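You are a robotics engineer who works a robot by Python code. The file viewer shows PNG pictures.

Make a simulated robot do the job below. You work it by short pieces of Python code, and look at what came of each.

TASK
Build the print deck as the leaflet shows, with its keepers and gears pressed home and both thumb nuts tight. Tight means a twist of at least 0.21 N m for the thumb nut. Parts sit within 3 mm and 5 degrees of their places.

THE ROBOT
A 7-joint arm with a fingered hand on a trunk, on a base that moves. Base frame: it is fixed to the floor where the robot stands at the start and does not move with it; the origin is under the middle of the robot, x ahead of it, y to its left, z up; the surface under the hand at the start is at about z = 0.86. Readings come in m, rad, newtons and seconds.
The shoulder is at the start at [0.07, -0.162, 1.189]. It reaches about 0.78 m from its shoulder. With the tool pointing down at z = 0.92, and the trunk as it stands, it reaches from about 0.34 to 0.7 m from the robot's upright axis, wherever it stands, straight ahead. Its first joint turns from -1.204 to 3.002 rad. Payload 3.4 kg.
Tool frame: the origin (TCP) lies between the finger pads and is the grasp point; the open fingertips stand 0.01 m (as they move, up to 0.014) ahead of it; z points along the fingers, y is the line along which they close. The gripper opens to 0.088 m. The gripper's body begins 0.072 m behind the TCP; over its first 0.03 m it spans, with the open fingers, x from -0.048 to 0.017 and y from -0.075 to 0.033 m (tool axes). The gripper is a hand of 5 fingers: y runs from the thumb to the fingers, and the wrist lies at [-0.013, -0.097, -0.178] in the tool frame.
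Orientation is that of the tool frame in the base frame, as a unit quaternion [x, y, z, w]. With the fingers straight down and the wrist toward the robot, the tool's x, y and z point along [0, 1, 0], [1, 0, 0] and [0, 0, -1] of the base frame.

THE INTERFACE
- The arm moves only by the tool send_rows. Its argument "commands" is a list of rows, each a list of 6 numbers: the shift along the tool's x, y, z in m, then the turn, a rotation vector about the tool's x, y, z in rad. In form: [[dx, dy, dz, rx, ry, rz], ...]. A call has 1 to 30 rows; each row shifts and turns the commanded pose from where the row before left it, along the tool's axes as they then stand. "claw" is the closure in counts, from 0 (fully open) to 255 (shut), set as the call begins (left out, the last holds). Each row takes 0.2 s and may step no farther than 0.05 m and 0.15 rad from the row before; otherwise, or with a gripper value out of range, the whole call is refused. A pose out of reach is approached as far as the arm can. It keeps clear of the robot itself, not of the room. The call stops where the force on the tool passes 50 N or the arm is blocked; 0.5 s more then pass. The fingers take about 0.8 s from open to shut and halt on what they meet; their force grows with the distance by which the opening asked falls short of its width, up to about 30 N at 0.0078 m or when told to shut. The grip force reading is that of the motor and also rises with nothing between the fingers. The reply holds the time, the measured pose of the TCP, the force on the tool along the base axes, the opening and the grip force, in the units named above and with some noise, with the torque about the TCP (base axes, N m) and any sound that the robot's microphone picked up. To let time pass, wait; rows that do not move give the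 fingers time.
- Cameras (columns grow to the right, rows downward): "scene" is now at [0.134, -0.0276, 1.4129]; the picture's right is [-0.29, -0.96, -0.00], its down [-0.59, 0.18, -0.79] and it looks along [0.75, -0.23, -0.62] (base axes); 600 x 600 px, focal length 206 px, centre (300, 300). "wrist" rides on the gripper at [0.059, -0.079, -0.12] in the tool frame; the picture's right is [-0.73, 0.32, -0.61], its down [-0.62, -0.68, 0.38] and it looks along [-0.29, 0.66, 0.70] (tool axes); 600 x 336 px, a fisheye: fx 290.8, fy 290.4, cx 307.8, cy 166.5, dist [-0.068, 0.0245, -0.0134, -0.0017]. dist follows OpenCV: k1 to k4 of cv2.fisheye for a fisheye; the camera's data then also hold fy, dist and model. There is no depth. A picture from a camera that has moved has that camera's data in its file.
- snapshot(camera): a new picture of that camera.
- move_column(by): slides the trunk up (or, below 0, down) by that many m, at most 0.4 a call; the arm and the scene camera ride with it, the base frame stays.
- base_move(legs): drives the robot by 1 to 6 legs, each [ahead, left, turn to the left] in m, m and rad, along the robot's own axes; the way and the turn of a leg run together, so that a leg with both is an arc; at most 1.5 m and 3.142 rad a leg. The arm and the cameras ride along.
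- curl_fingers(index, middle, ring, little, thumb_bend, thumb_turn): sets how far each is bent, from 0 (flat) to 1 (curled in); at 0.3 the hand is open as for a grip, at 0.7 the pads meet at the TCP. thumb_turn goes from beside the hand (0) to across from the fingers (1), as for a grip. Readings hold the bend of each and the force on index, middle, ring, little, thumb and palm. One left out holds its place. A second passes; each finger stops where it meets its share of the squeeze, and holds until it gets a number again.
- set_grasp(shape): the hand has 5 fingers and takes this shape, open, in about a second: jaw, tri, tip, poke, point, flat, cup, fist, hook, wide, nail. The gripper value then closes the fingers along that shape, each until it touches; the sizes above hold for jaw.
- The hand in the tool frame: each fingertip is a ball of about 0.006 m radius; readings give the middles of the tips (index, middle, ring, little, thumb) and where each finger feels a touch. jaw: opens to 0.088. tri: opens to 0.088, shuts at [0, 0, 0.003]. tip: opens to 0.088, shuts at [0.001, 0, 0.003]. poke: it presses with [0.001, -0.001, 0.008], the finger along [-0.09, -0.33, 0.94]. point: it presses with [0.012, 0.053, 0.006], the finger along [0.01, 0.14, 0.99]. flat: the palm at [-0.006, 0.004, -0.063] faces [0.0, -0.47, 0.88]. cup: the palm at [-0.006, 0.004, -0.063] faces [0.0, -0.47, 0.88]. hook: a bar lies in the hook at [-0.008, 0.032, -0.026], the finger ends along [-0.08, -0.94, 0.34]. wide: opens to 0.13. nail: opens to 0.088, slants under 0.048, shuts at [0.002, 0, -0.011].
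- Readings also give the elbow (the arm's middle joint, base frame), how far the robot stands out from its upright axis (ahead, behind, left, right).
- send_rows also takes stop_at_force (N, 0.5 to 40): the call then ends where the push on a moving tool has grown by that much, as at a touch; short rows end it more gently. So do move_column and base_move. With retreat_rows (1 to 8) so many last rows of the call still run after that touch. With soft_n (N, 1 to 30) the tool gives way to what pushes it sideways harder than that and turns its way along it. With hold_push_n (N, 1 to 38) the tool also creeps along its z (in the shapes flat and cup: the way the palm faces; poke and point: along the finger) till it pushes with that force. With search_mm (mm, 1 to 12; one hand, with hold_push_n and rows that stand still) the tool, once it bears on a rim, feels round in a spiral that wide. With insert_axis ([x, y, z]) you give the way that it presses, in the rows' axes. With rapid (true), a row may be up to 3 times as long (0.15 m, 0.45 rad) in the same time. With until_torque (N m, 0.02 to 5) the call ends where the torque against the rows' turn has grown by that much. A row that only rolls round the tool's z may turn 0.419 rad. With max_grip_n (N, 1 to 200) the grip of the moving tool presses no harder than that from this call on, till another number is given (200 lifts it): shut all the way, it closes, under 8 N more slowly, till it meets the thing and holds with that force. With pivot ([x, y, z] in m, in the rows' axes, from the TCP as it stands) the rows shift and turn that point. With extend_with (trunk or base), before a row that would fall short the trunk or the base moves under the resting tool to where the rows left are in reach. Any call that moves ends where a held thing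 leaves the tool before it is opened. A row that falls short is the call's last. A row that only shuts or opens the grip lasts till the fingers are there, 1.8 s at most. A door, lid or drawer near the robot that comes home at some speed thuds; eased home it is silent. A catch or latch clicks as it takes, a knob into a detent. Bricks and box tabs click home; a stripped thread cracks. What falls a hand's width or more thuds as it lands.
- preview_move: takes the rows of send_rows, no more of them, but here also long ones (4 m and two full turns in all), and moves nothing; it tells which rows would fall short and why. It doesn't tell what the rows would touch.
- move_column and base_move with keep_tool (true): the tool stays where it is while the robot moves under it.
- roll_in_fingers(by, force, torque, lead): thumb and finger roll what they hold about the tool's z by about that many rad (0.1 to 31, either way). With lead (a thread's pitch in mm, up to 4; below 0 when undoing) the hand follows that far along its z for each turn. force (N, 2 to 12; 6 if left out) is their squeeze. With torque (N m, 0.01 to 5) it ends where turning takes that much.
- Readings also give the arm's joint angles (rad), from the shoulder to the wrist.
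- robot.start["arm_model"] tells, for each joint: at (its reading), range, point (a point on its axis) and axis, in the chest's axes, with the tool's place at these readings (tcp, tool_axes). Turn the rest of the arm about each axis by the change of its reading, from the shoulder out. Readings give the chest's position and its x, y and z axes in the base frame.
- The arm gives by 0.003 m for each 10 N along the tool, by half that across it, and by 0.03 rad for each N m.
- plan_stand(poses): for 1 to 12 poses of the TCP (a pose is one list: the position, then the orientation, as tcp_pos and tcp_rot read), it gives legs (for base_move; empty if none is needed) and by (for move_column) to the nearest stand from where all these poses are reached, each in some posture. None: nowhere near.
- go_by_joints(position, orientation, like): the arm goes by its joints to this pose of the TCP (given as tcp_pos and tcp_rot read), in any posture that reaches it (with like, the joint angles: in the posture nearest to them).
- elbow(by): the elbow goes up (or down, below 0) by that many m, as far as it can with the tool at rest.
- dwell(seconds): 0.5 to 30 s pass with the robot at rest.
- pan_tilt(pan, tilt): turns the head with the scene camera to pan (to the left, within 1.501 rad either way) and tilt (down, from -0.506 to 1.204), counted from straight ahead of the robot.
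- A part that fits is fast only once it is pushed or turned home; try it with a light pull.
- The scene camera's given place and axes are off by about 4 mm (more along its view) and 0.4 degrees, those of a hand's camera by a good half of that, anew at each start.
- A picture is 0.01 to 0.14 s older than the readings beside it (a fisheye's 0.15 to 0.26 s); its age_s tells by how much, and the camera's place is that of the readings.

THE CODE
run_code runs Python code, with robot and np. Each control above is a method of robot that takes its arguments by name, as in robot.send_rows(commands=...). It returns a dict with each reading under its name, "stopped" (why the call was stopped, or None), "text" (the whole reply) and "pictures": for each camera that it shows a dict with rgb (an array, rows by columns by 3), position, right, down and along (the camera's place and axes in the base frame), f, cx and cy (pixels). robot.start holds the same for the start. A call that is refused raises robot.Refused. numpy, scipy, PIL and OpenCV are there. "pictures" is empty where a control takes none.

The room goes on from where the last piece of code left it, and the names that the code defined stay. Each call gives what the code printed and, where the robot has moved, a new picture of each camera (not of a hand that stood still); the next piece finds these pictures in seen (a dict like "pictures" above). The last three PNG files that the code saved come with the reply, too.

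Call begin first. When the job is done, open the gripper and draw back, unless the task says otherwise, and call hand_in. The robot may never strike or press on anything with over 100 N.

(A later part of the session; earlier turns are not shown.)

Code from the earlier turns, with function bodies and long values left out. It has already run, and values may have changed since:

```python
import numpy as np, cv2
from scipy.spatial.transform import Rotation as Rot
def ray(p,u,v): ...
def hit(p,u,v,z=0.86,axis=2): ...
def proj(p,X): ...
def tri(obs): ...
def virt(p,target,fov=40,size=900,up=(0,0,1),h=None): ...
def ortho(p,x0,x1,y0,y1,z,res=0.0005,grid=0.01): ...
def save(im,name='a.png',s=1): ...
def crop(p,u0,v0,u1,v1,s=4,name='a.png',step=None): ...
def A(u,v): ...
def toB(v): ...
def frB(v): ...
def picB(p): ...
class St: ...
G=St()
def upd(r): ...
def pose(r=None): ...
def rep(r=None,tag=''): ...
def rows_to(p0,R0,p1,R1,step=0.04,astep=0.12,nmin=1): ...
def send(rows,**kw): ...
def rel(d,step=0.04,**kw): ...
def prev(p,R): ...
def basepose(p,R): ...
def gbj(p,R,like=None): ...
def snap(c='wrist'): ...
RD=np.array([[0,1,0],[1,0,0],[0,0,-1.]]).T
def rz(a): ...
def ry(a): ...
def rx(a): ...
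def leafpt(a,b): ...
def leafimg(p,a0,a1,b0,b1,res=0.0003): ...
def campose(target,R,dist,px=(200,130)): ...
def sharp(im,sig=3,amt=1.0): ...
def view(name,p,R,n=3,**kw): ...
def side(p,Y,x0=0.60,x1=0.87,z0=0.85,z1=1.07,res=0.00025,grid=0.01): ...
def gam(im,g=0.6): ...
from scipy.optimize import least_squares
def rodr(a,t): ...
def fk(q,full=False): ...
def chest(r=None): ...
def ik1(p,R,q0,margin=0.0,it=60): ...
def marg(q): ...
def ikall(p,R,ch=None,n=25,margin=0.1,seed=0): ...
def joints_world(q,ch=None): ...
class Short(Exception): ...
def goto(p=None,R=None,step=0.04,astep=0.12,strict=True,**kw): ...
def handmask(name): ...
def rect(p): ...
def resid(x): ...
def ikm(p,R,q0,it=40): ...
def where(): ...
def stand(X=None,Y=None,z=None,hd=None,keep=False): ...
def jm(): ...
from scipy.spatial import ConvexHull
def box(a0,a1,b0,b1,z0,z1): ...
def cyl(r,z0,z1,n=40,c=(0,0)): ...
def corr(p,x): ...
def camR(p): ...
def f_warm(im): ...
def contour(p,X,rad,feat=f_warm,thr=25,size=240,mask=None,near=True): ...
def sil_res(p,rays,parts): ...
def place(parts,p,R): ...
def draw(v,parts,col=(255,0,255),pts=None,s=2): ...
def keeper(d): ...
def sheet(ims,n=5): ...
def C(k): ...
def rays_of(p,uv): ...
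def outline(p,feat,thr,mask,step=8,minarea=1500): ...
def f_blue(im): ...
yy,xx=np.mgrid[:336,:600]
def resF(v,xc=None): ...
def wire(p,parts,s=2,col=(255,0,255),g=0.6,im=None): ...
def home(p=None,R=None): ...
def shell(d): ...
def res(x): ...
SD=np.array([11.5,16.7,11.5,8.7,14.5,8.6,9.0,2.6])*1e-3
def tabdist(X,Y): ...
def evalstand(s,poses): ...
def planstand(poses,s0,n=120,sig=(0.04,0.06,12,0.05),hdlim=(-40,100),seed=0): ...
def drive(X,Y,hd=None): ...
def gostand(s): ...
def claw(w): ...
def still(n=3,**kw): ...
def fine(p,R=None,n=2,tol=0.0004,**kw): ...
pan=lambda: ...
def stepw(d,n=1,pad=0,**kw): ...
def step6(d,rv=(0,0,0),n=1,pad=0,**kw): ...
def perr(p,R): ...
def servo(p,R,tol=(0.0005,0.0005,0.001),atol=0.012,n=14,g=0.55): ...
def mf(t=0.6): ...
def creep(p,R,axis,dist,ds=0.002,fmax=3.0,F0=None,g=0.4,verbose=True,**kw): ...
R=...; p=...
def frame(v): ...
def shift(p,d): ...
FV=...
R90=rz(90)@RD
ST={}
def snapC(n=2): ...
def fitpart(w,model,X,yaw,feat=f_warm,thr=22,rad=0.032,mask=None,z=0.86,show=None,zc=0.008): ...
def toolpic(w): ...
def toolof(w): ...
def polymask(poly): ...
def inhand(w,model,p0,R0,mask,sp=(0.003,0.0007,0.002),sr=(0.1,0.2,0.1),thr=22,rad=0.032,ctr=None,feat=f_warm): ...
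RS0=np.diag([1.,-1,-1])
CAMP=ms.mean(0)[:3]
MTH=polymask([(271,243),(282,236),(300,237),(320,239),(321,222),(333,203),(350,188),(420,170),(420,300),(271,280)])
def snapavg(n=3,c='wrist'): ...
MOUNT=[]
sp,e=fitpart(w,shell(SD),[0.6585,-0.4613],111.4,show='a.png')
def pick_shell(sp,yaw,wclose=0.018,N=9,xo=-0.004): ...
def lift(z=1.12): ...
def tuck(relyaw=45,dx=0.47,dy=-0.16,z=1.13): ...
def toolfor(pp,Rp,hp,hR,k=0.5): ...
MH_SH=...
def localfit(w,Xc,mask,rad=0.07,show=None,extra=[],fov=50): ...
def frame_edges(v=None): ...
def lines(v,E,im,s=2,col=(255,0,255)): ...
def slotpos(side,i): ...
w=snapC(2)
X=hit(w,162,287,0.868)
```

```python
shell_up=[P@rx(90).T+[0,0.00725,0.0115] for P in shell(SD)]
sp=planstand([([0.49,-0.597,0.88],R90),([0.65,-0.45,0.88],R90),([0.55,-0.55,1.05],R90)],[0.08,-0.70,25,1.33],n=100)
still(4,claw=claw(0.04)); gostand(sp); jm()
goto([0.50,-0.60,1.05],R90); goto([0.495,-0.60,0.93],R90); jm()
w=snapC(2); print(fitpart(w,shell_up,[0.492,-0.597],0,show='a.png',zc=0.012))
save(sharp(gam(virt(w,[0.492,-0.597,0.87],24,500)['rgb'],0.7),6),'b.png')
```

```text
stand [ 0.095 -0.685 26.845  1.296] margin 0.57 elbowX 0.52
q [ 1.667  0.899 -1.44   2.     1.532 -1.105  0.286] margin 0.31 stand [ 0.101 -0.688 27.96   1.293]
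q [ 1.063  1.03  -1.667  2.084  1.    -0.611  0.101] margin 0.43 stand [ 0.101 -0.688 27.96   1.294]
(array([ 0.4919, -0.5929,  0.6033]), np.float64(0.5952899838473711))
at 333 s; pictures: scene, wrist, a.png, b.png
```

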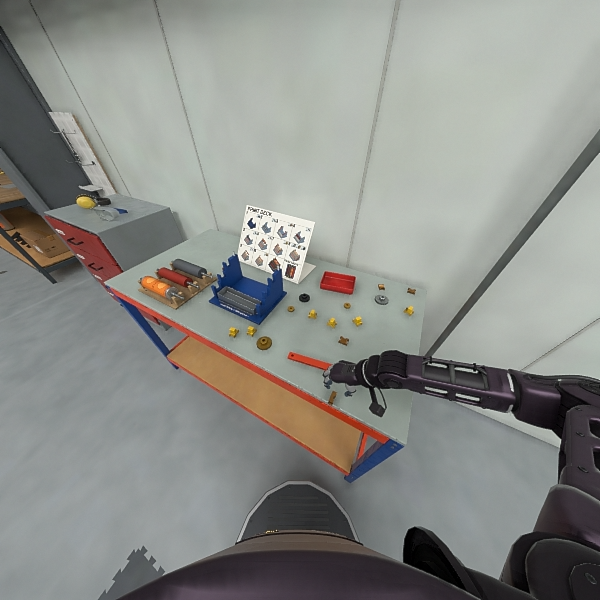

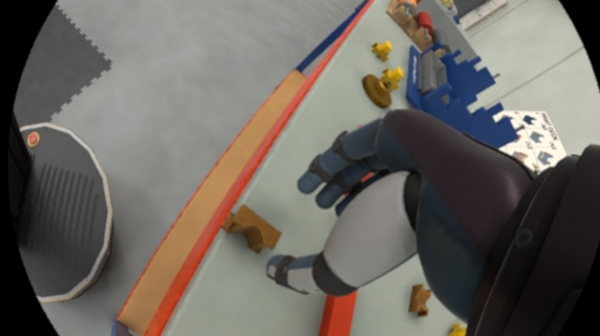

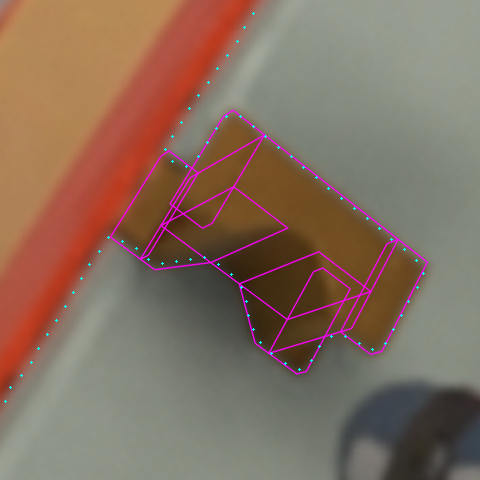

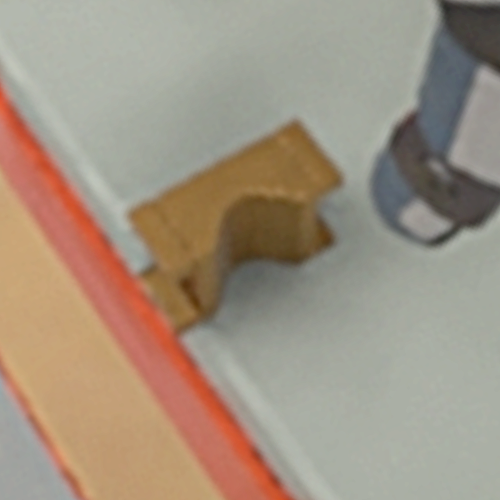

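```python
upd(robot.set_grasp(shape='tri')); still(5,claw=claw(0.034))
Rg=rz(90.6)@RD; P=np.array([0.4919,-0.5903,0.875])
servo(P+[0,0,0.022],Rg,tol=(.001,.001,.002))
print(creep(P+[0,0,0.022],Rg,[0,0,-1],0.022,ds=0.005,fmax=1.5,verbose=2))
r=still(8,claw=255,max_grip_n=9); rep(); print(r['fingertips'])
goto([0.505,-0.59,0.885],step=0.005); print(mf()); rep()
goto([0.53,-0.55,0.897],step=0.015); rep()
goto([0.645,-0.44,0.897],step=0.015); rep(); jm()
P=np.array([0.645,-0.44,0.882]); servo(P,Rg,tol=(.002,.002,.002))
print(creep(P,Rg,[0,0,-1],0.01,ds=0.0015,fmax=1.2,verbose=2)); rep(); print(G.last['fingertips'])
```

```text
d [  0.6   0.3 -20.7] F [ 0.1  0.7 -0.2]
   d [ -0.5   0.9 -23.5] F [0.1 0.  0.1]
(np.float64(0.023499999999999743), array([0.1447, 0.0406, 0.05  ]))
 t=345 p [ 0.4924 -0.5896  0.8741] F [-0.1 -0.   0.6] T [ 0.05  0.01 -0.03] w 0.0031 ff [2.8, 3.4, 0.0, 0.0, 6.6, 0.1] stop: None 
[[0.0077, 0.0058, 0.0046], [-0.0067, 0.0056, 0.0042], [-0.0215, -0.0048, -0.0546], [-0.0306, -0.0057, -0.0587], [0.0, -0.0113, 0.0018]]
[ 0.0194 -0.0249 -0.53  ]
 t=347 p [ 0.5041 -0.5909  0.8848] F [ 0.2 -0.2 -0.8] T [-0.03  0.01 -0.03] w 0.0025 ff [4.1, 4.7, 0.0, 0.1, 9.1, 0.1] stop: None 
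 t=348 p [ 0.5327 -0.5479  0.8969] F [ 0.5  0.5 -0.1] T [-0.    0.03  0.03] w 0.0025 ff [4.1, 4.6, 0.0, 0.0, 9.3, 0.0] stop: None 
 t=351 p [ 0.644  -0.4415  0.8996] F [-0.2 -0.8 -1.1] T [-0.01  0.01 -0.01] w 0.0026 ff [4.2, 4.2, 0.1, 0.0, 9.6, 0.0] stop: None 
q [ 1.141  0.367 -1.541  0.944  1.751 -0.705 -0.742] margin 0.7 stand [ 0.101 -0.688 27.96   1.294]
   d [ 0.3 -0.5 -8.2] F [ 0.4 -0.2  0.7]
   d [ 0.5  1.7 -8.3] F [ 0.5 -0.2  1.3]
(np.float64(0.008299999999999752), array([ 0.526 , -0.2276,  1.3   ]))
 t=358 p [ 0.6455 -0.4383  0.8737] F [1.8 0.2 0.6] T [ 0.02  0.03 -0.01] w 0.003 ff [3.9, 4.7, 0.1, 0.0, 10.4, 0.1] stop: None 
[[0.0079, 0.0049, 0.0039], [-0.0074, 0.0058, 0.0029], [-0.0208, -0.0038, -0.055], [-0.0308, -0.0051, -0.0592], [0.0006, -0.009, 0.0023]]
at 358 s; pictures: scene, wrist
```

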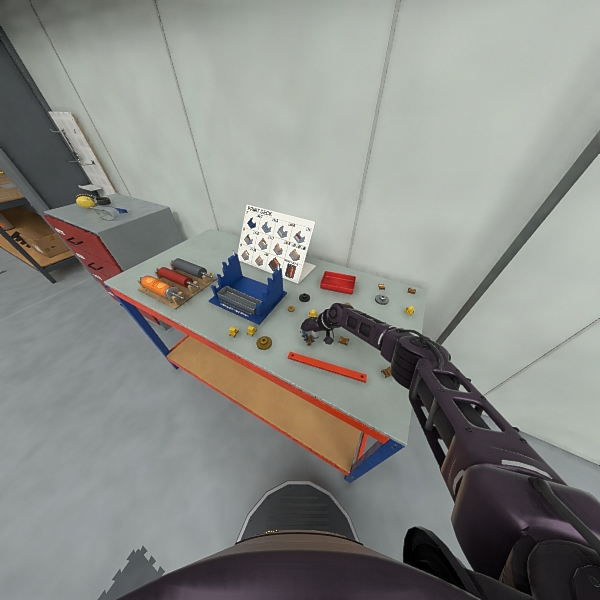

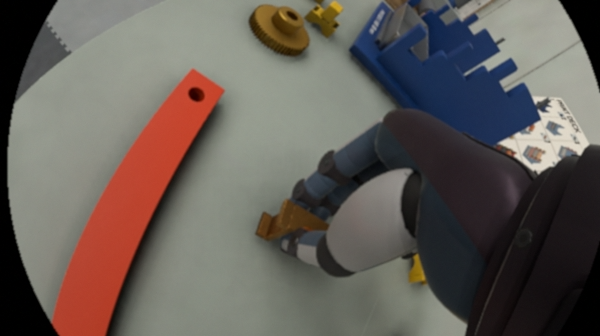

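```python
r=still(7,claw=claw(0.07)); rep(); print(r['fingertips'])
servo([0.6455,-0.413,0.8805],Rg,tol=(.001,.002,.001))
goto([0.6455,-0.392,0.8825],Rg,step=0.002); rep()
goto([0.6455,-0.400,0.91],Rg,step=0.01)
goto([0.645,-0.43,0.92],Rg)
w=snapC(2); save(sharp(gam(virt(w,[0.6455,-0.428,0.87],30,500)['rgb'],0.7),6),'b.png')
```

```text
t=360 p [ 0.6445 -0.4391  0.8734] F [-0.1  0.9  0.6] T [ 0.04  0.   -0.01] w 0.0709 ff [0.0, 0.1, 0.1, 0.1, 0.0, 0.0] stop: None 
[[0.0074, 0.04, 0.0043], [-0.007, 0.0416, 0.0044], [-0.0211, -0.0063, -0.0479], [-0.0293, -0.0077, -0.0521], [0.0006, -0.042, 0.0029]]
 t=366 p [ 0.6463 -0.3911  0.8821] F [ 1.   0.6 -0.6] T [ 0.01 -0.02 -0.02] w 0.0709 ff [0.0, 0.0, 0.1, 0.0, 0.0, 0.0] stop: None
at 369 s; pictures: scene, wrist, b.png
```

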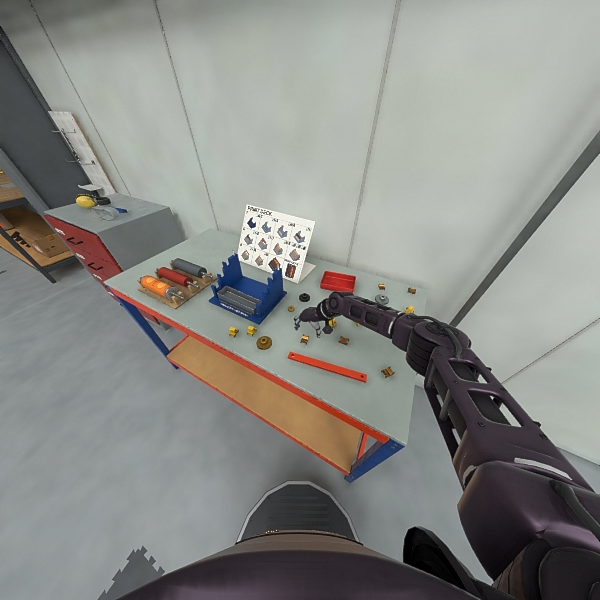

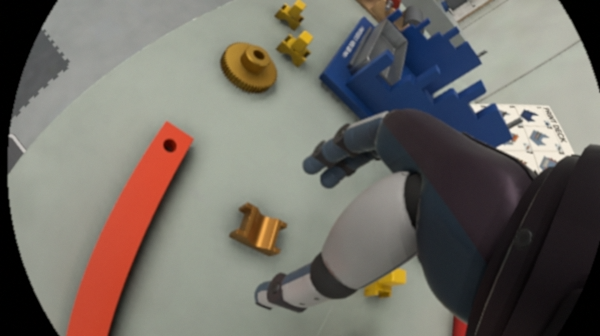

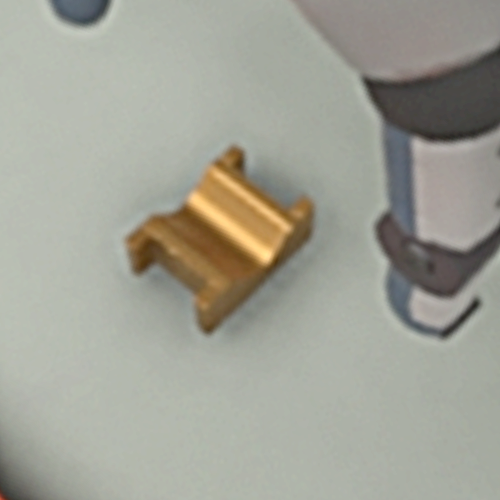

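```python
upd(robot.set_grasp(shape='jaw')); still(5,claw=claw(0.038))
w=snapC(2); sp,e=fitpart(w,shell(SD),[0.6455,-0.425],0,show='b.png'); print(sp,e)
def pick_shell(sp,yaw,N=10,xo=-0.008,h=0.012):
    Rg=rz(yaw)@RD; P=np.r_[sp[:2],0.878]-Rg@np.array([xo,-0.0005,0])
    goto(P+[0,0,0.012],Rg); servo(P,Rg,tol=(.0008,.0008,.002))
    s,F=creep(P,Rg,[0,0,-1],0.012,ds=0.0012,fmax=2.0,verbose=1)
    z=pose()[0][2]
    if z>0.8715: rep(); raise Short('touched early')
    r=still(8,claw=255,max_grip_n=N); r=still(3); rep(); print(r['fingertips'])
    G.zg=pose()[0][2]-0.86; G.xo=xo
    rel([0,0,h],step=0.004); F=mf(); rep(); print(F,G.last['fingertips'])
    look_shell()
def look_shell():
    w=snapC(2); G.hp,G.hR=inhand(w,shell(SD),np.array([G.xo,-0.0007,G.zg+0.001]),RS0,MTH,ctr=[G.xo/2,0,0]); return w
pick_shell(sp,sp[2]+90); a=G.im
for i in range(2):
    for d in (1,-1,-1,1): rel([0.03*d,0,0],step=0.03)
    upd(robot.dwell(seconds=8)); rep(); look_shell()
save(np.hstack([a,G.im]),'a.png')
```

```text
[ 0.6425 -0.4215 10.2272] 0.32542496122572717
   d [-0.2  0.5 -8.7] F [-0.3 -0.1  3.3]
 t=386 p [ 0.6345 -0.4213  0.8699] F [-0.1  0.9  4.4] T [ 0.04  0.03 -0.03] w 0.0151 ff [9.9, 3.1, 2.1, 0.0, 11.4, 0.1] stop: None 
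[[0.0059, 0.014, 0.0045], [-0.0096, 0.0128, 0.004], [-0.023, 0.0121, -0.0006], [-0.0347, 0.0094, -0.0101], [0.0011, -0.0177, 0.0029]]
 t=387 p [ 0.6348 -0.4213  0.8789] F [-0.7  0.1 -1.5] T [-0.02 -0.01  0.02] w 0.0149 ff [6.5, 3.1, 1.9, 0.0, 11.4, 0.0] stop: None 
[-0.0695  0.1664 -0.53  ] [[0.0059, 0.014, 0.0045], [-0.0096, 0.0128, 0.004], [-0.0241, 0.0133, -0.0004], [-0.0347, 0.0094, -0.0101], [-0.0009, -0.0182, 0.0034]]
in hand: p [-9.1 -1.1 13.4] rot(deg, tool xyz) [ 3.8 -0.6  4.9] res 0.30 n 69
!! short [-0.0096 -0.0005  0.0008] 0.003 ['out of reach, approached as far as the arm can: row 2 (row 2: the arm is stretched; short by 0.012 m and 0.0 rad)'] [1.134, 0.0, -1.358, 0.159, 1.998, -0.972, -1.447]
Traceback (most recent call last):
  File "code54", line 18, in <module>
    for d in (1,-1,-1,1): rel([0.03*d,0,0],step=0.03)
                          ~~~^^^^^^^^^^^^^^^^^^^^^^^^
Short
at 389 s; pictures: scene, wrist, b.png
```

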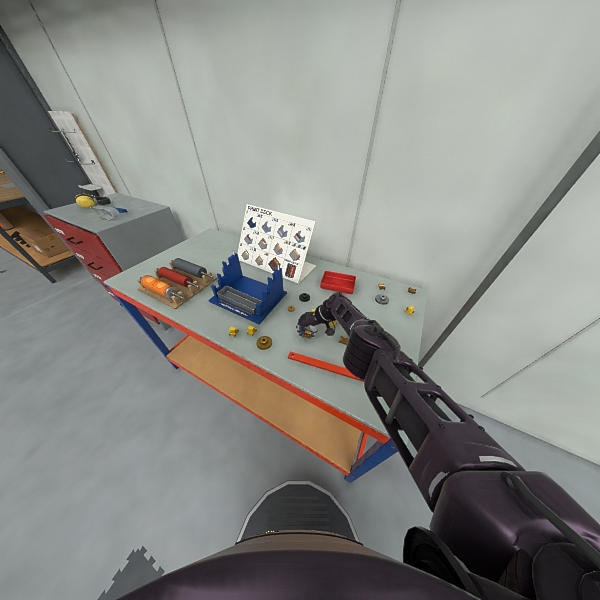

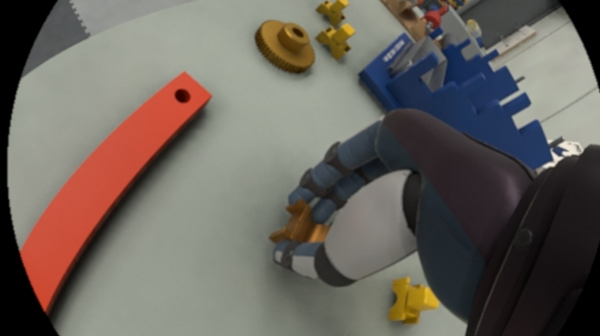

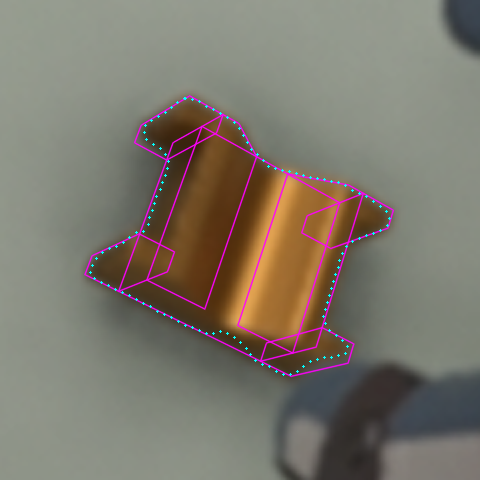

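```python
goto([0.625,-0.43,0.882],step=0.01); look_shell(); a=G.im
for i in range(2):
    for d in (1,-1,-1,1): rel([0,0.02*d,0],step=0.03)
    upd(robot.dwell(seconds=8)); rep(); print(G.last['fingertips']); look_shell()
save(np.hstack([a,G.im]),'a.png',1.3)
```

```text
in hand: p [-9.3 -1.  13.3] rot(deg, tool xyz) [3.  0.1 3.8] res 0.38 n 68
 t=402 p [ 0.6233 -0.4331  0.883 ] F [ 0.3 -1.3 -0.8] T [-0.03 -0.04  0.  ] w 0.0169 ff [6.2, 2.7, 1.5, 0.0, 10.5, 0.0] stop: None 
[[0.0046, 0.0143, 0.004], [-0.0104, 0.0127, 0.0023], [-0.023, 0.0117, -0.0006], [-0.0347, 0.0094, -0.0101], [-0.0009, -0.0182, 0.0034]]
in hand: p [-9.5 -1.2 13. ] rot(deg, tool xyz) [ 3.2 -1.1  6.2] res 0.30 n 73
 t=413 p [ 0.6238 -0.4322  0.8834] F [-0.6 -0.7 -1.4] T [-0.03  0.02  0.02] w 0.0155 ff [5.6, 3.6, 1.6, 0.1, 10.6, 0.0] stop: None 
[[0.0058, 0.0139, 0.0044], [-0.01, 0.0139, 0.0036], [-0.0224, 0.0144, 0.0002], [-0.0347, 0.0094, -0.0101], [-0.0009, -0.0182, 0.0034]]
in hand: p [-9.4 -1.1 13.1] rot(deg, tool xyz) [3.8 0.1 3.8] res 0.32 n 67
at 413 s; pictures: scene, wrist, a.png
```

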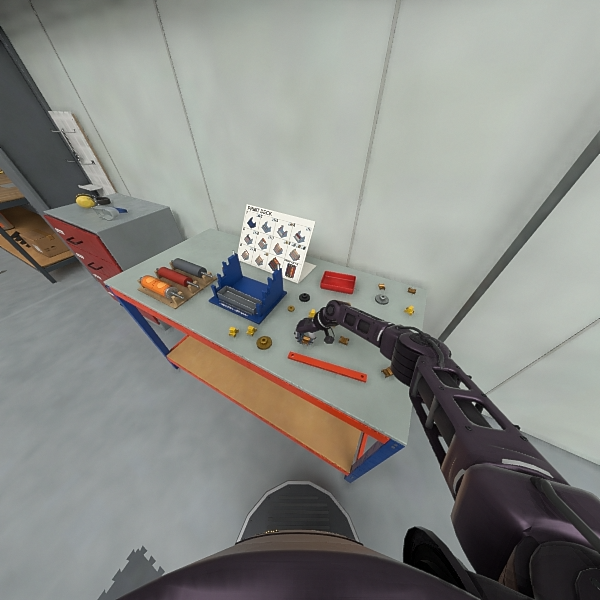

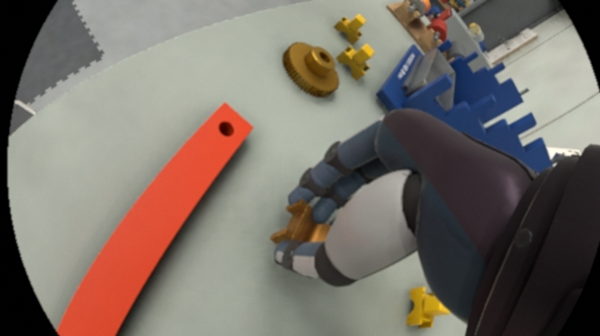

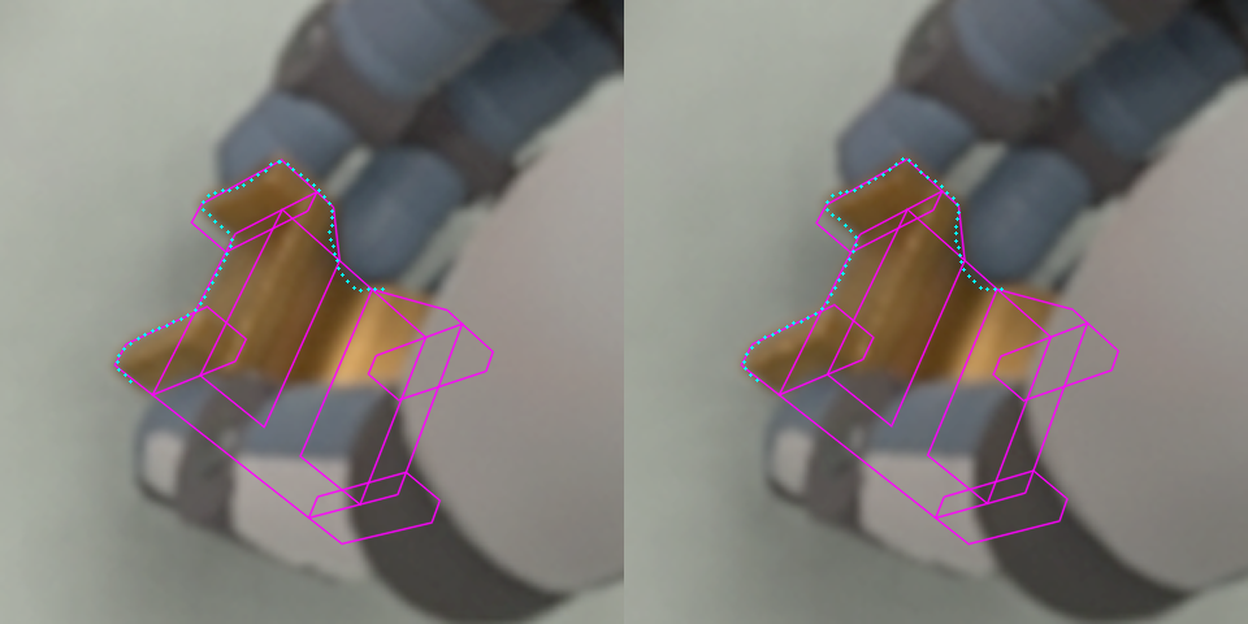

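```python
w=snapC(4)
crop(gam(w['rgb'],0.7),255,175,355,275,s=9,name='b.png')
MTH2=polymask([(271,246),(282,239),(300,239),(322,240),(326,229),(329,224),(333,203),(350,188),(420,170),(420,300),(271,280)]); cv2.circle(MTH2,(320,214),10,0,-1)
ims=[]
for sr in ((0.1,0.2,0.1),(0.02,0.02,0.02)):
    inhand(w,shell(SD),np.array([-0.008,-0.0012,0.0115]),RS0,MTH2,ctr=[-0.004,0,0],sr=sr); ims.append(G.im)
save(np.hstack(ims),'a.png',1.3)
```

```text
in hand: p [-9.2 -1.  11.9] rot(deg, tool xyz) [-0.5 -1.6  3.4] res 0.23 n 63
in hand: p [-9.1 -0.8 12. ] rot(deg, tool xyz) [-0.3 -0.2  2.2] res 0.28 n 63
at 414 s; pictures: scene, wrist, b.png, a.png
```

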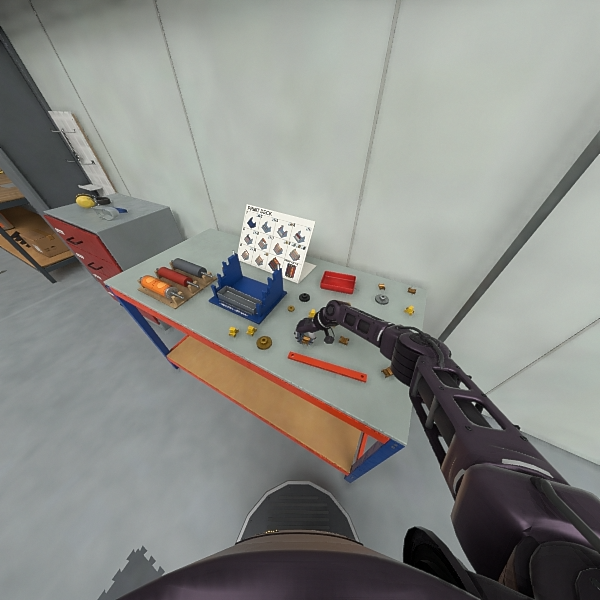

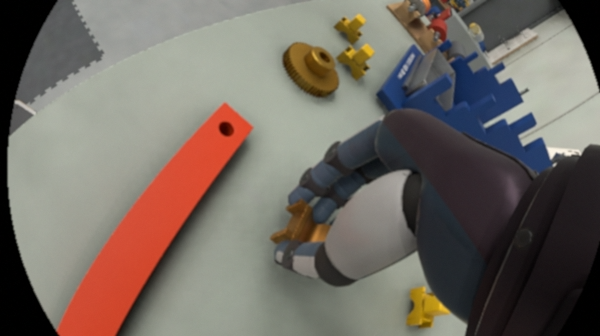

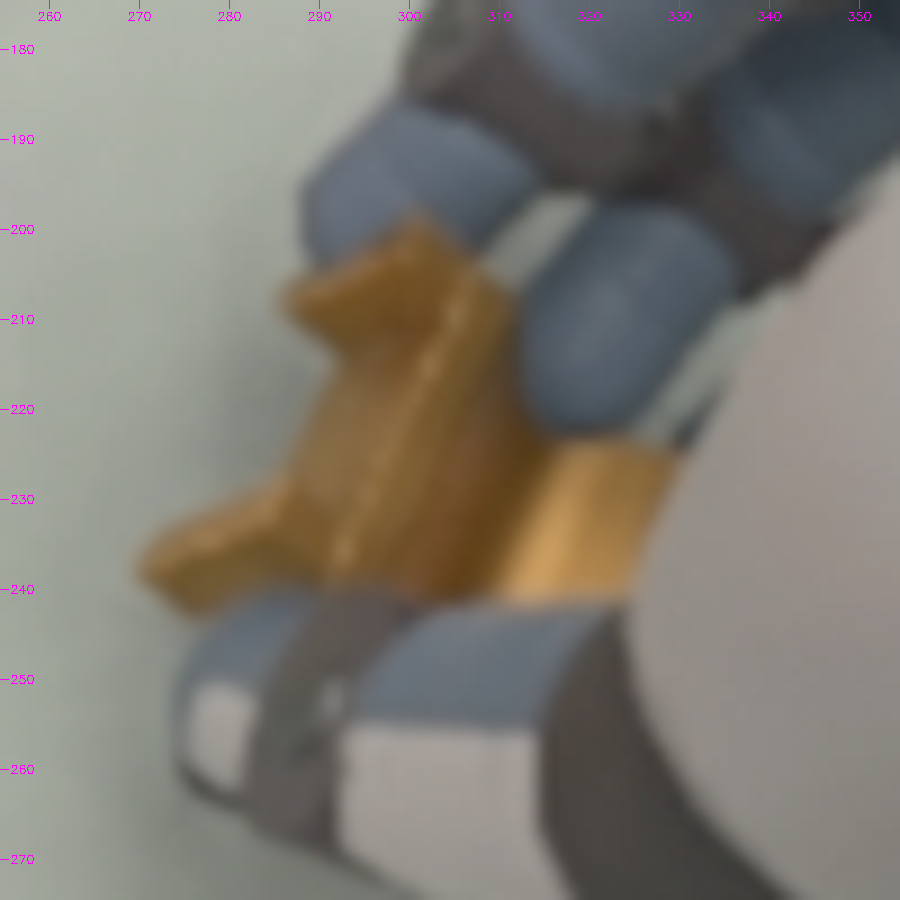

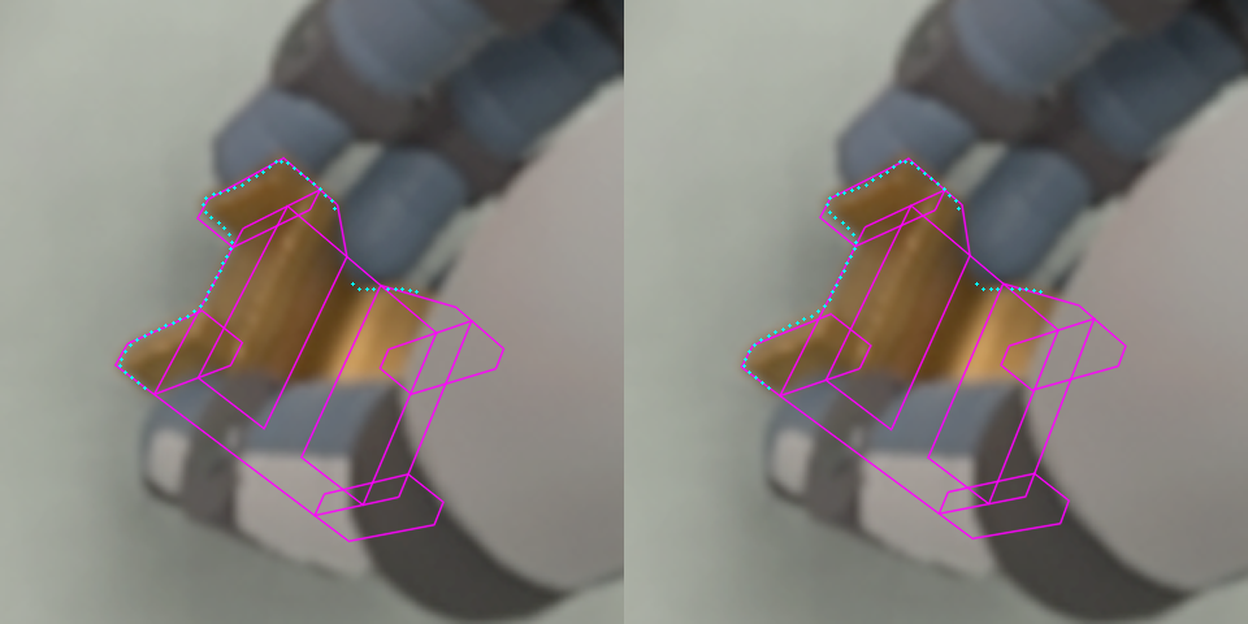

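```python
def look_shell(n=2):
    w=snapC(n); G.hp,G.hR=inhand(w,shell(SD),np.array([G.xo,-0.001,G.zg+0.0015]),RS0,MTH2,ctr=[G.xo/2,0,0],sr=(0.03,0.03,0.04)); return w
def hover_shell(side,i):
    S0=slotpos(side,i); Rp=rz(180.2)
    p,R=toolfor(S0+[0,0,0.008],Rp,G.hp,G.hR,k=0.8)
    goto(np.r_[p[:2],1.09],R,step=0.025,astep=0.08); goto(p+[0,0,0.015],R,step=0.025); servo(p,R,tol=(.001,.001,.002)); rep(); jm()
    w=look_shell(3); a=G.im; G.w=w
    tp,tR=toolof(w); G.toff=tp-pose()[0]; print('tool by camera - reading',G.toff*1000)
    G.dx=localfit(w,S0,MH_SH,extra=place(place(shell(SD),G.hp,G.hR),tp,tR))
    save(G.im,'a.png')
goto([0.60,-0.50,1.09],R90,step=0.02); gostand(ST['L']); rep(); jm()
hover_shell('L',0)
```

```text
t=422 p [0.6622 0.1391 1.1697] F [-0.4  0.4 -0.4] T [-0.04  0.05  0.01] w 0.0152 ff [6.4, 2.8, 1.5, 0.0, 10.8, 0.0] stop: None 
q [ 1.546  0.752 -1.616  1.696  1.658 -0.873 -0.183] margin 0.54 stand [ 0.179 -0.081 31.685  1.371]
servo left [-0.1821  0.7726  6.2092]
 t=435 p [0.6656 0.0306 0.9562] F [ 0.1 -0.2 -1. ] T [-0.    0.01  0.02] w 0.0158 ff [6.9, 2.7, 0.9, 0.1, 9.6, 0.1] stop: None 
q [ 1.051  0.913 -1.667  1.546  1.754 -0.463 -0.728] margin 0.46 stand [ 0.179 -0.081 31.57   1.372]
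in hand: p [-7.7 -1.6 14. ] rot(deg, tool xyz) [0.4 2.8 4.2] res 1.91 n 95
tool by camera - reading [ 0.4134 -0.0539 -1.6586]
frame shift mm [ 0.09 -0.73  2.08] sd [ 2.01  2.76 18.95] n 59 res 207.00
at 435 s; pictures: scene, wrist, a.png
```

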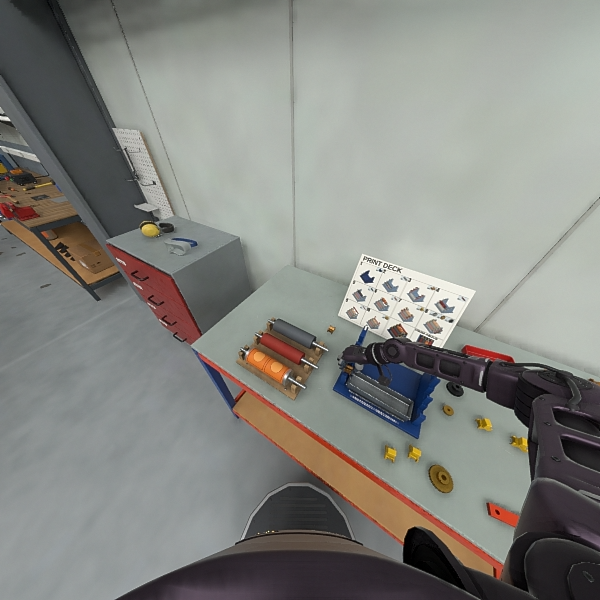

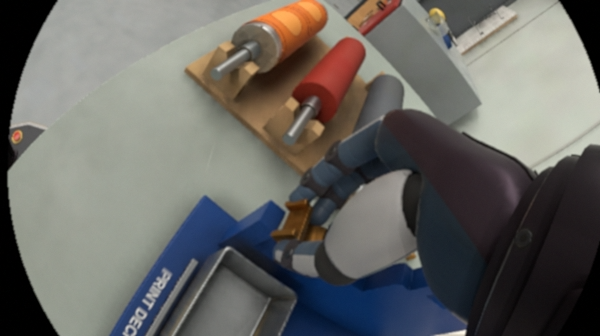

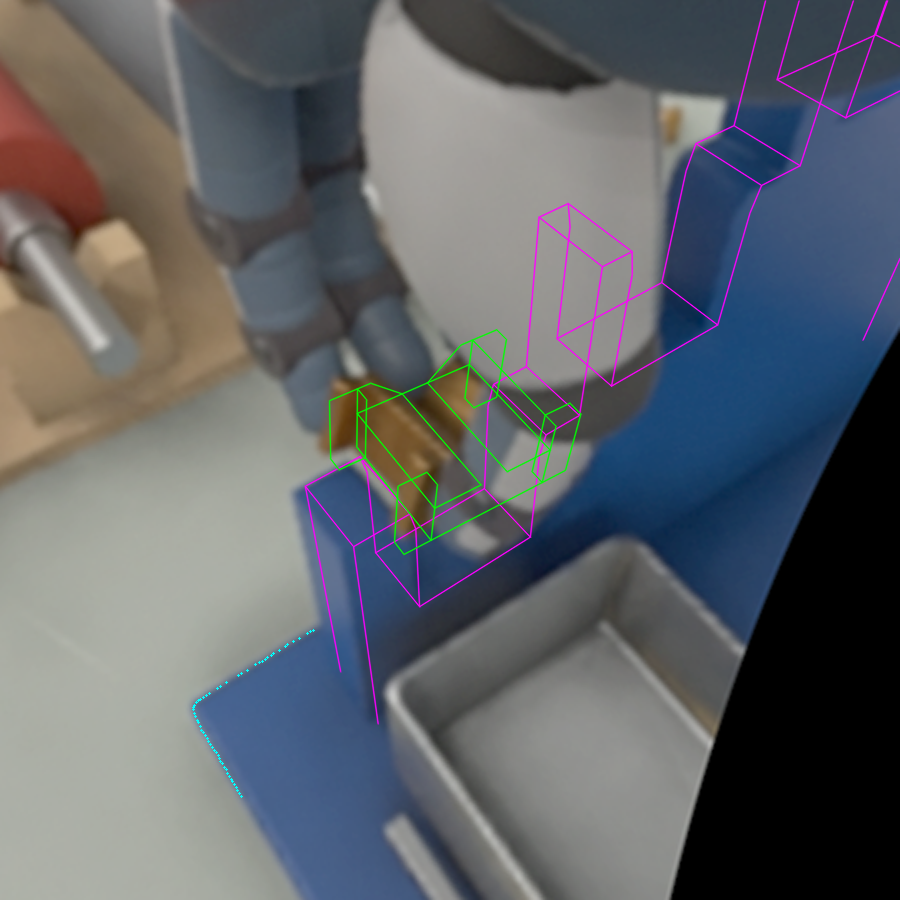

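```python
LIB12=r'''
from scipy.ndimage import map_coordinates
def hulls(parts): return [ConvexHull(P).equations for P in parts]
def occluded(X,o,H,eps=0.0004):
    D=o-X; occ=np.zeros(len(X),bool)
    for eq in H:
        a=X@eq[:,:3].T+eq[:,3]+eps; b=D@eq[:,:3].T
        with np.errstate(divide='ignore',invalid='ignore'): t=-a/b
        t0=np.where(b<0,t,-np.inf).max(1); t1=np.where(b>0,t,np.inf).min(1)
        par=((np.abs(b)<1e-12)&(a>0)).any(1)
        occ|=(np.maximum(t0,0)<np.minimum(t1,1))&~par
    return occ
def samples(E,ds,end=0.001):
    X=[];T=[]
    for e in E:
        for a,b in zip(e[:-1],e[1:]):
            L=np.linalg.norm(b-a)
            if L<1e-6: continue
            en=min(end,L*0.35); n=max(1,int((L-2*en)/ds)+1); s=np.linspace(en,L-en,n) if n>1 else np.array([L/2])
            X.append(a+np.outer(s/L,b-a)); T.append(np.tile((b-a)/L,(len(s),1)))
    return np.vstack(X),np.vstack(T)
def edgemeas(w,img,X,T,rng):
    u=proj(w,X); t=proj(w,X+T*0.0005)-u; t/=np.linalg.norm(t,axis=1)[:,None]+1e-12; n=np.c_[-t[:,1],t[:,0]]
    s=np.arange(-rng-0.5,rng+0.501,0.25); pr=0
    for k in (-1,0,1):
        P=u[:,None]+s[None,:,None]*n[:,None]+k*t[:,None]
        pr=pr+np.stack([map_coordinates(img[...,c],[P[...,1],P[...,0]],order=1,mode='nearest') for c in range(3)],-1)/3
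    g=np.linalg.norm(pr[:,4:]-pr[:,:-4],axis=-1); s=s[2:-2]
    pk=np.zeros_like(g,bool); pk[:,1:-1]=(g[:,1:-1]>=g[:,:-2])&(g[:,1:-1]>=g[:,2:])
    sc=np.where(pk,g*np.exp(-0.5*(s/(rng*0.6))**2),0); i=np.clip(sc.argmax(1),1,len(s)-2); r=np.arange(len(X))
    a,b,c=g[r,i-1],g[r,i],g[r,i+1]; d=np.clip(0.5*(a-c)/np.minimum(a-2*b+c,-1e-6),-0.5,0.5)*0.25
    return u+(s[i]+d)[:,None]*n,n,np.where(sc.max(1)>0,b,0)
def edgefit(w,E,parts,tf,x0,sig,mask,ds=0.0015,rngs=(5,3,2,2),gmin=3.0,keep=None,extra=[],wt=0.5):
    """tf(x)->(p,R) places the edges E and the convex parts; sig: prior about x0"""
    img=cv2.GaussianBlur(255*(w['rgb'].astype(np.float32)/255)**0.7,(0,0),0.6); X0,T0=samples(E,ds); x=np.array(x0,float); H0=hulls(parts); HE=hulls(extra)
    for rng in rngs:
        p,R=tf(x); X=X0@R.T+p; ok=((X-w['position'])@w['along']>0.01)
        if keep is not None: ok&=keep(X)
        u=proj(w,X); ii=np.clip(u.round().astype(int),0,[599,335]); ok&=mask[ii[:,1],ii[:,0]]>0
        idx=np.where(ok)[0]; idx=idx[~occluded(X0[idx],R.T@(w['position']-p),H0)]
        if HE: idx=idx[~occluded(X[idx],w['position'],HE,-0.001)]
        m,n,g=edgemeas(w,img,X[idx],T0[idx]@R.T,rng); k=g>gmin; idx,m,n,g=idx[k],m[k],n[k],g[k]
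        W=np.sqrt(np.minimum(g/12,1))
        for it in range(4):
            def r0(x):
                p,R=tf(x); return ((proj(w,X0[idx]@R.T+p)-m)*n).sum(1)
            e=r0(x); ww=W*wt/np.sqrt(1+(e/(rng*0.3))**2)/0.5
            J=np.array([(r0(x+d)-e)/1e-5 for d in np.eye(len(x))*1e-5]).T*ww[:,None]
            A=J.T@J+np.diag(1/np.array(sig)**2); x=x-np.linalg.solve(A,J.T@(e*ww)+(x-x0)/np.array(sig)**2)
    e=r0(x); p,R=tf(x)
    return x,dict(sd=np.sqrt(np.diag(np.linalg.inv(A))),res=np.median(np.abs(e)),n=len(e),X=X0[idx]@R.T+p,m=m)
def showfit(w,Xc,infos,fov=40,size=800,up=(0,0,1),cols=((255,0,255),(0,255,0),(255,128,0))):
    v=virt(w,Xc,fov,size,up=up); im=np.ascontiguousarray(gam(v['rgb'],0.65))
    for inf,col in zip(infos,cols):
        for c in proj(v,inf['X'] if isinstance(inf,dict) else inf): cv2.circle(im,tuple((c*16).astype(int).tolist()),22,col,-1,cv2.LINE_AA,4)
    return im
def shell_edges(d):
    wa,ea,B,bi,h,g0,gt,gb=d; E=[]
    for t in (1,-1):
        E.append(np.array([[a,t*B,z] for a,z in ((-gt,h),(-ea,h),(-ea,0),(ea,0),(ea,h),(gt,h))]))
        E.append(np.array([[a,t*B,z] for a,z in ((gt,h),(0.0045,g0+0.001))])); E.append(np.array([[-a,t*B,z] for a,z in ((gt,h),(0.0045,g0+0.001))]))
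    for s in (1,-1):
        for z in (0,h): E.append(np.array([[s*a,b,z] for a,b in ((ea,B),(ea,bi),(wa,bi),(wa,-bi),(ea,-bi),(ea,-B))]))
        for t in (1,-1): E.append(np.array([[s*ea,t*bi,0],[s*ea,t*bi,h]]))
    return E
def held(w,E,parts,p0,R0,mask,sp=(0.002,0.0006,0.0015),sr=(0.04,0.04,0.05),**kw):
    t=toolpic(w); tf=lambda x:(p0+x[:3],Rot.from_rotvec(x[3:]).as_matrix()@R0)
    x,inf=edgefit(t,E,parts,tf,np.zeros(6),np.r_[sp,sr],mask,ds=0.001,**kw); p,R=tf(x)
    print('in hand: p',np.round(p*1000,1),'rot',np.round(np.degrees(x[3:]),1),'sd',np.round(inf['sd'][:3]*1000,1),'res %.2f n %d'%(inf['res'],inf['n']))
    tp,tR=toolof(w); inf['X']=inf['X']@tR.T+tp; return p,R,inf
def framefit(w,Xc,mask,extra=[],rad=0.06,sig=(0.002,0.002,0.0004),x0=(0,0,0),**kw):
    tf=lambda x:(x,np.eye(3))
    x,inf=edgefit(w,frame_edges(),frame(FV),tf,np.array(x0,float),sig,mask,keep=lambda X:np.linalg.norm(X-Xc,axis=1)<rad,extra=extra,**kw)
    print('frame shift',np.round(x*1000,2),'sd',np.round(inf['sd']*1000,2),'res %.2f n %d'%(inf['res'],inf['n'])); return x,inf
'''
open('lib12.py','w').write(LIB12); exec(LIB12)
RING=((np.hypot(xx-307.8,yy-166.5)<290)&(yy>2)&(yy<333)).astype(np.uint8)
MH_SH=polymask([(286,200),(297,184),(299,173),(333,138),(382,105),(420,100),(600,130),(600,336),(440,336),(410,262),(345,287),(315,283),(288,272),(271,262),(272,245),(283,237),(311,238),(310,205)])&RING
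for i in range(6):
    step6([0,0,0.001]); print(pose()[0],G.last['chest position'][2])
w=snapC(3); S0=slotpos('L',0)
hp,hR,i1=held(w,shell_edges(SD),shell(SD),np.array([-0.009,-0.001,0.012]),RS0,MTH2)
tp,tR=toolof(w); dx,i2=framefit(w,S0,MH_SH,extra=place(place(shell(SD),hp,hR),tp,tR),rad=0.08)
save(showfit(w,S0+[0.015,0,0],[i2,i1],45,1000),'a.png'); print(tp-pose()[0],np.array(MOUNT)[:,:3].mean(0),np.array(MOUNT)[:,:3].std(0),CAMP)
```

```text
[0.6665 0.0306 0.958 ] 1.3718
[0.6662 0.0304 0.9583] 1.3718
[0.6666 0.0313 0.9581] 1.3718
[0.6644 0.0304 0.959 ] 1.3718
[0.6657 0.0304 0.9611] 1.3718
[0.6655 0.0303 0.9613] 1.3718
in hand: p [-7.3 -1.1 12.5] rot [-2.   4.4  2.1] sd [0.4 0.5 0.8] res 0.51 n 88
frame shift [-1.14  1.7   0.83] sd [0.12 0.17 0.27] res 0.32 n 190
[ 0.0006  0.0017 -0.0003] [ 0.0589 -0.0781 -0.1203] [0.0011 0.001  0.0007] [ 0.0595 -0.0785 -0.1205]
at 439 s; pictures: scene, wrist, a.png
```

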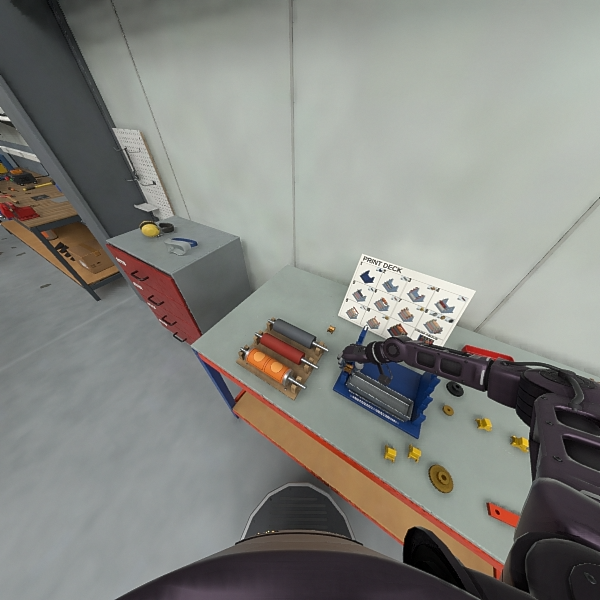

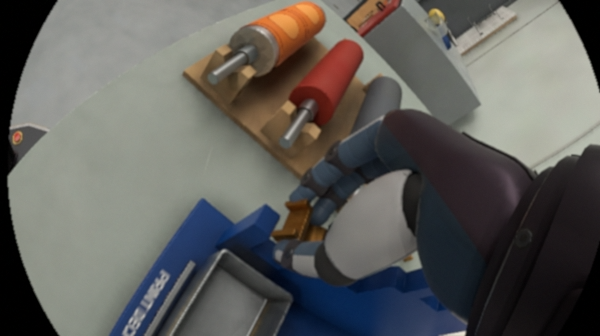

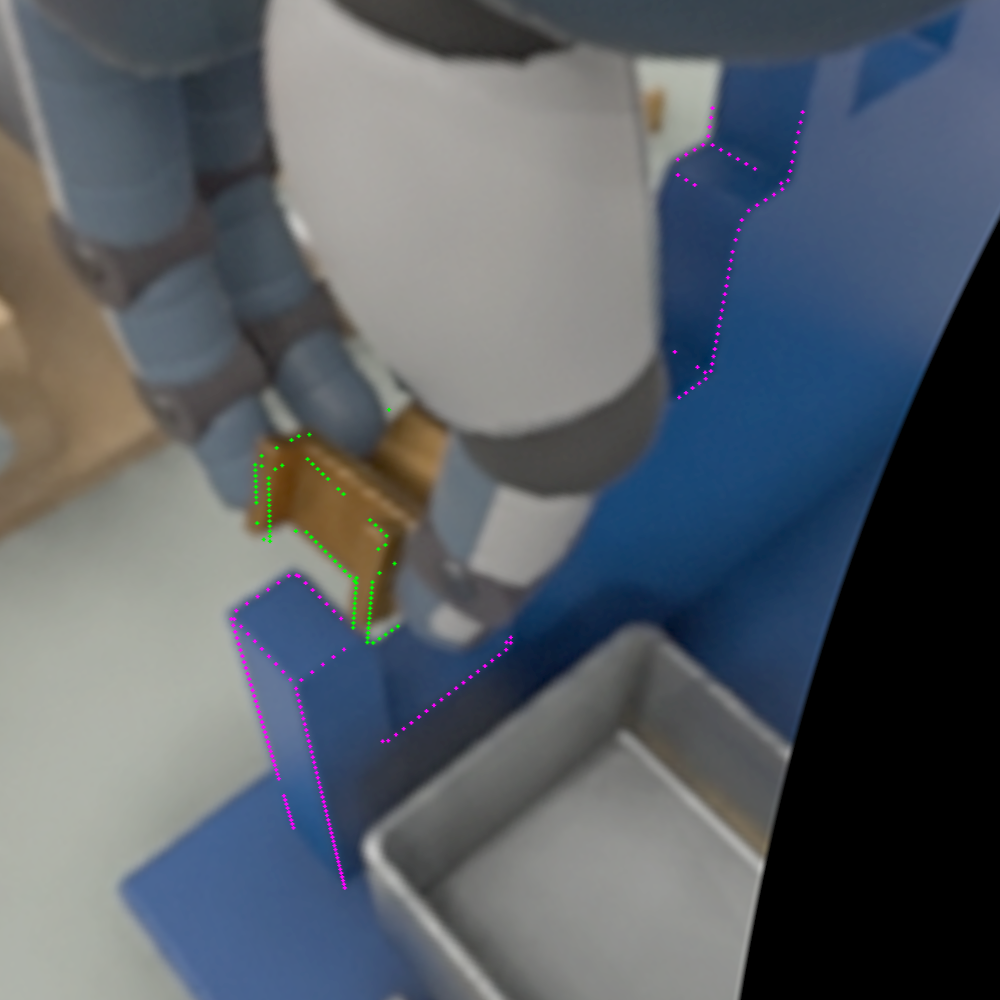

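```python
rel([0,0,0.008]); w=snapC(1); t0=toolof(w)[0]; p0=pose()[0]; cum=np.zeros(3); rows=[]
import io,contextlib
for d in [[0.0005,0,0]]*4+[[0,0.0005,0]]*4+[[-0.0005,0,0]]*4+[[0,-0.0005,0]]*4:
    step6(d); cum+=d; w=snapC(1); tp,tR=toolof(w)
    with contextlib.redirect_stdout(io.StringIO()): dx,i2=framefit(w,S0,MH_SH,extra=place(place(shell(SD),hp,hR),tp,tR),rad=0.08,x0=(-0.001,0.001,0.0005),sig=(0.002,0.002,0.0001))
    print(np.round(cum*1000,1),'tcp',np.round((pose()[0]-p0)*1000,1),'cam',np.round((tp-t0)*1000,1),'frame',np.round(dx*1000,2))
```

```text
[0.5 0.  0. ] tcp [1.5 0.2 0.7] cam [1.  0.3 1.6] frame [-0.51  0.87  0.56]
[1. 0. 0.] tcp [1.7 0.2 0.3] cam [2.7 1.1 1.2] frame [0.41 1.18 0.54]
[1.5 0.  0. ] tcp [1.7 0.2 0.3] cam [2.7 1.1 1.2] frame [0.43 1.14 0.54]
[2. 0. 0.] tcp [2.3 0.2 0.1] cam [3.2 1.1 1. ] frame [0.52 1.14 0.54]
[2.  0.5 0. ] tcp [2.3 0.2 0.1] cam [3.1 1.  1. ] frame [0.35 1.18 0.54]
[2. 1. 0.] tcp [2.3 0.2 0.1] cam [3.1 1.  1. ] frame [0.41 1.13 0.54]
[2.  1.5 0. ] tcp [1.9 2.2 0.3] cam [2.4 2.3 0.8] frame [-0.74  1.05  0.53]
[2. 2. 0.] tcp [2.3 3.3 0.4] cam [2.  1.2 1.1] frame [-0.62 -0.73  0.54]
[1.5 2.  0. ] tcp [2.3 3.3 0.4] cam [2.  1.2 1.1] frame [-0.6  -0.78  0.53]
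[1. 2. 0.] tcp [2.2 1.5 2.2] cam [1.7 2.  1.9] frame [0.18 1.02 0.55]
[0.5 2.  0. ] tcp [2.2 1.6 2.2] cam [1.6 2.  1.9] frame [0.1  0.99 0.55]
[0. 2. 0.] tcp [2.2 1.6 2.2] cam [1.6 2.  1.9] frame [0.05 0.98 0.55]
[0.  1.5 0. ] tcp [2.2 1.5 2.2] cam [1.6 2.  1.9] frame [0.09 1.01 0.55]
[0. 1. 0.] tcp [ 0.2  1.  -0.1] cam [-0.3  0.8  1.1] frame [-0.83  0.56  0.55]
[0.  0.5 0. ] tcp [ 0.2  1.  -0.1] cam [-0.2  0.8  1.2] frame [-0.86  0.46  0.56]
[0. 0. 0.] tcp [ 0.2  1.  -0.1] cam [-0.3  0.8  1.2] frame [-0.74  0.47  0.54]
at 454 s; pictures: scene, wrist
```

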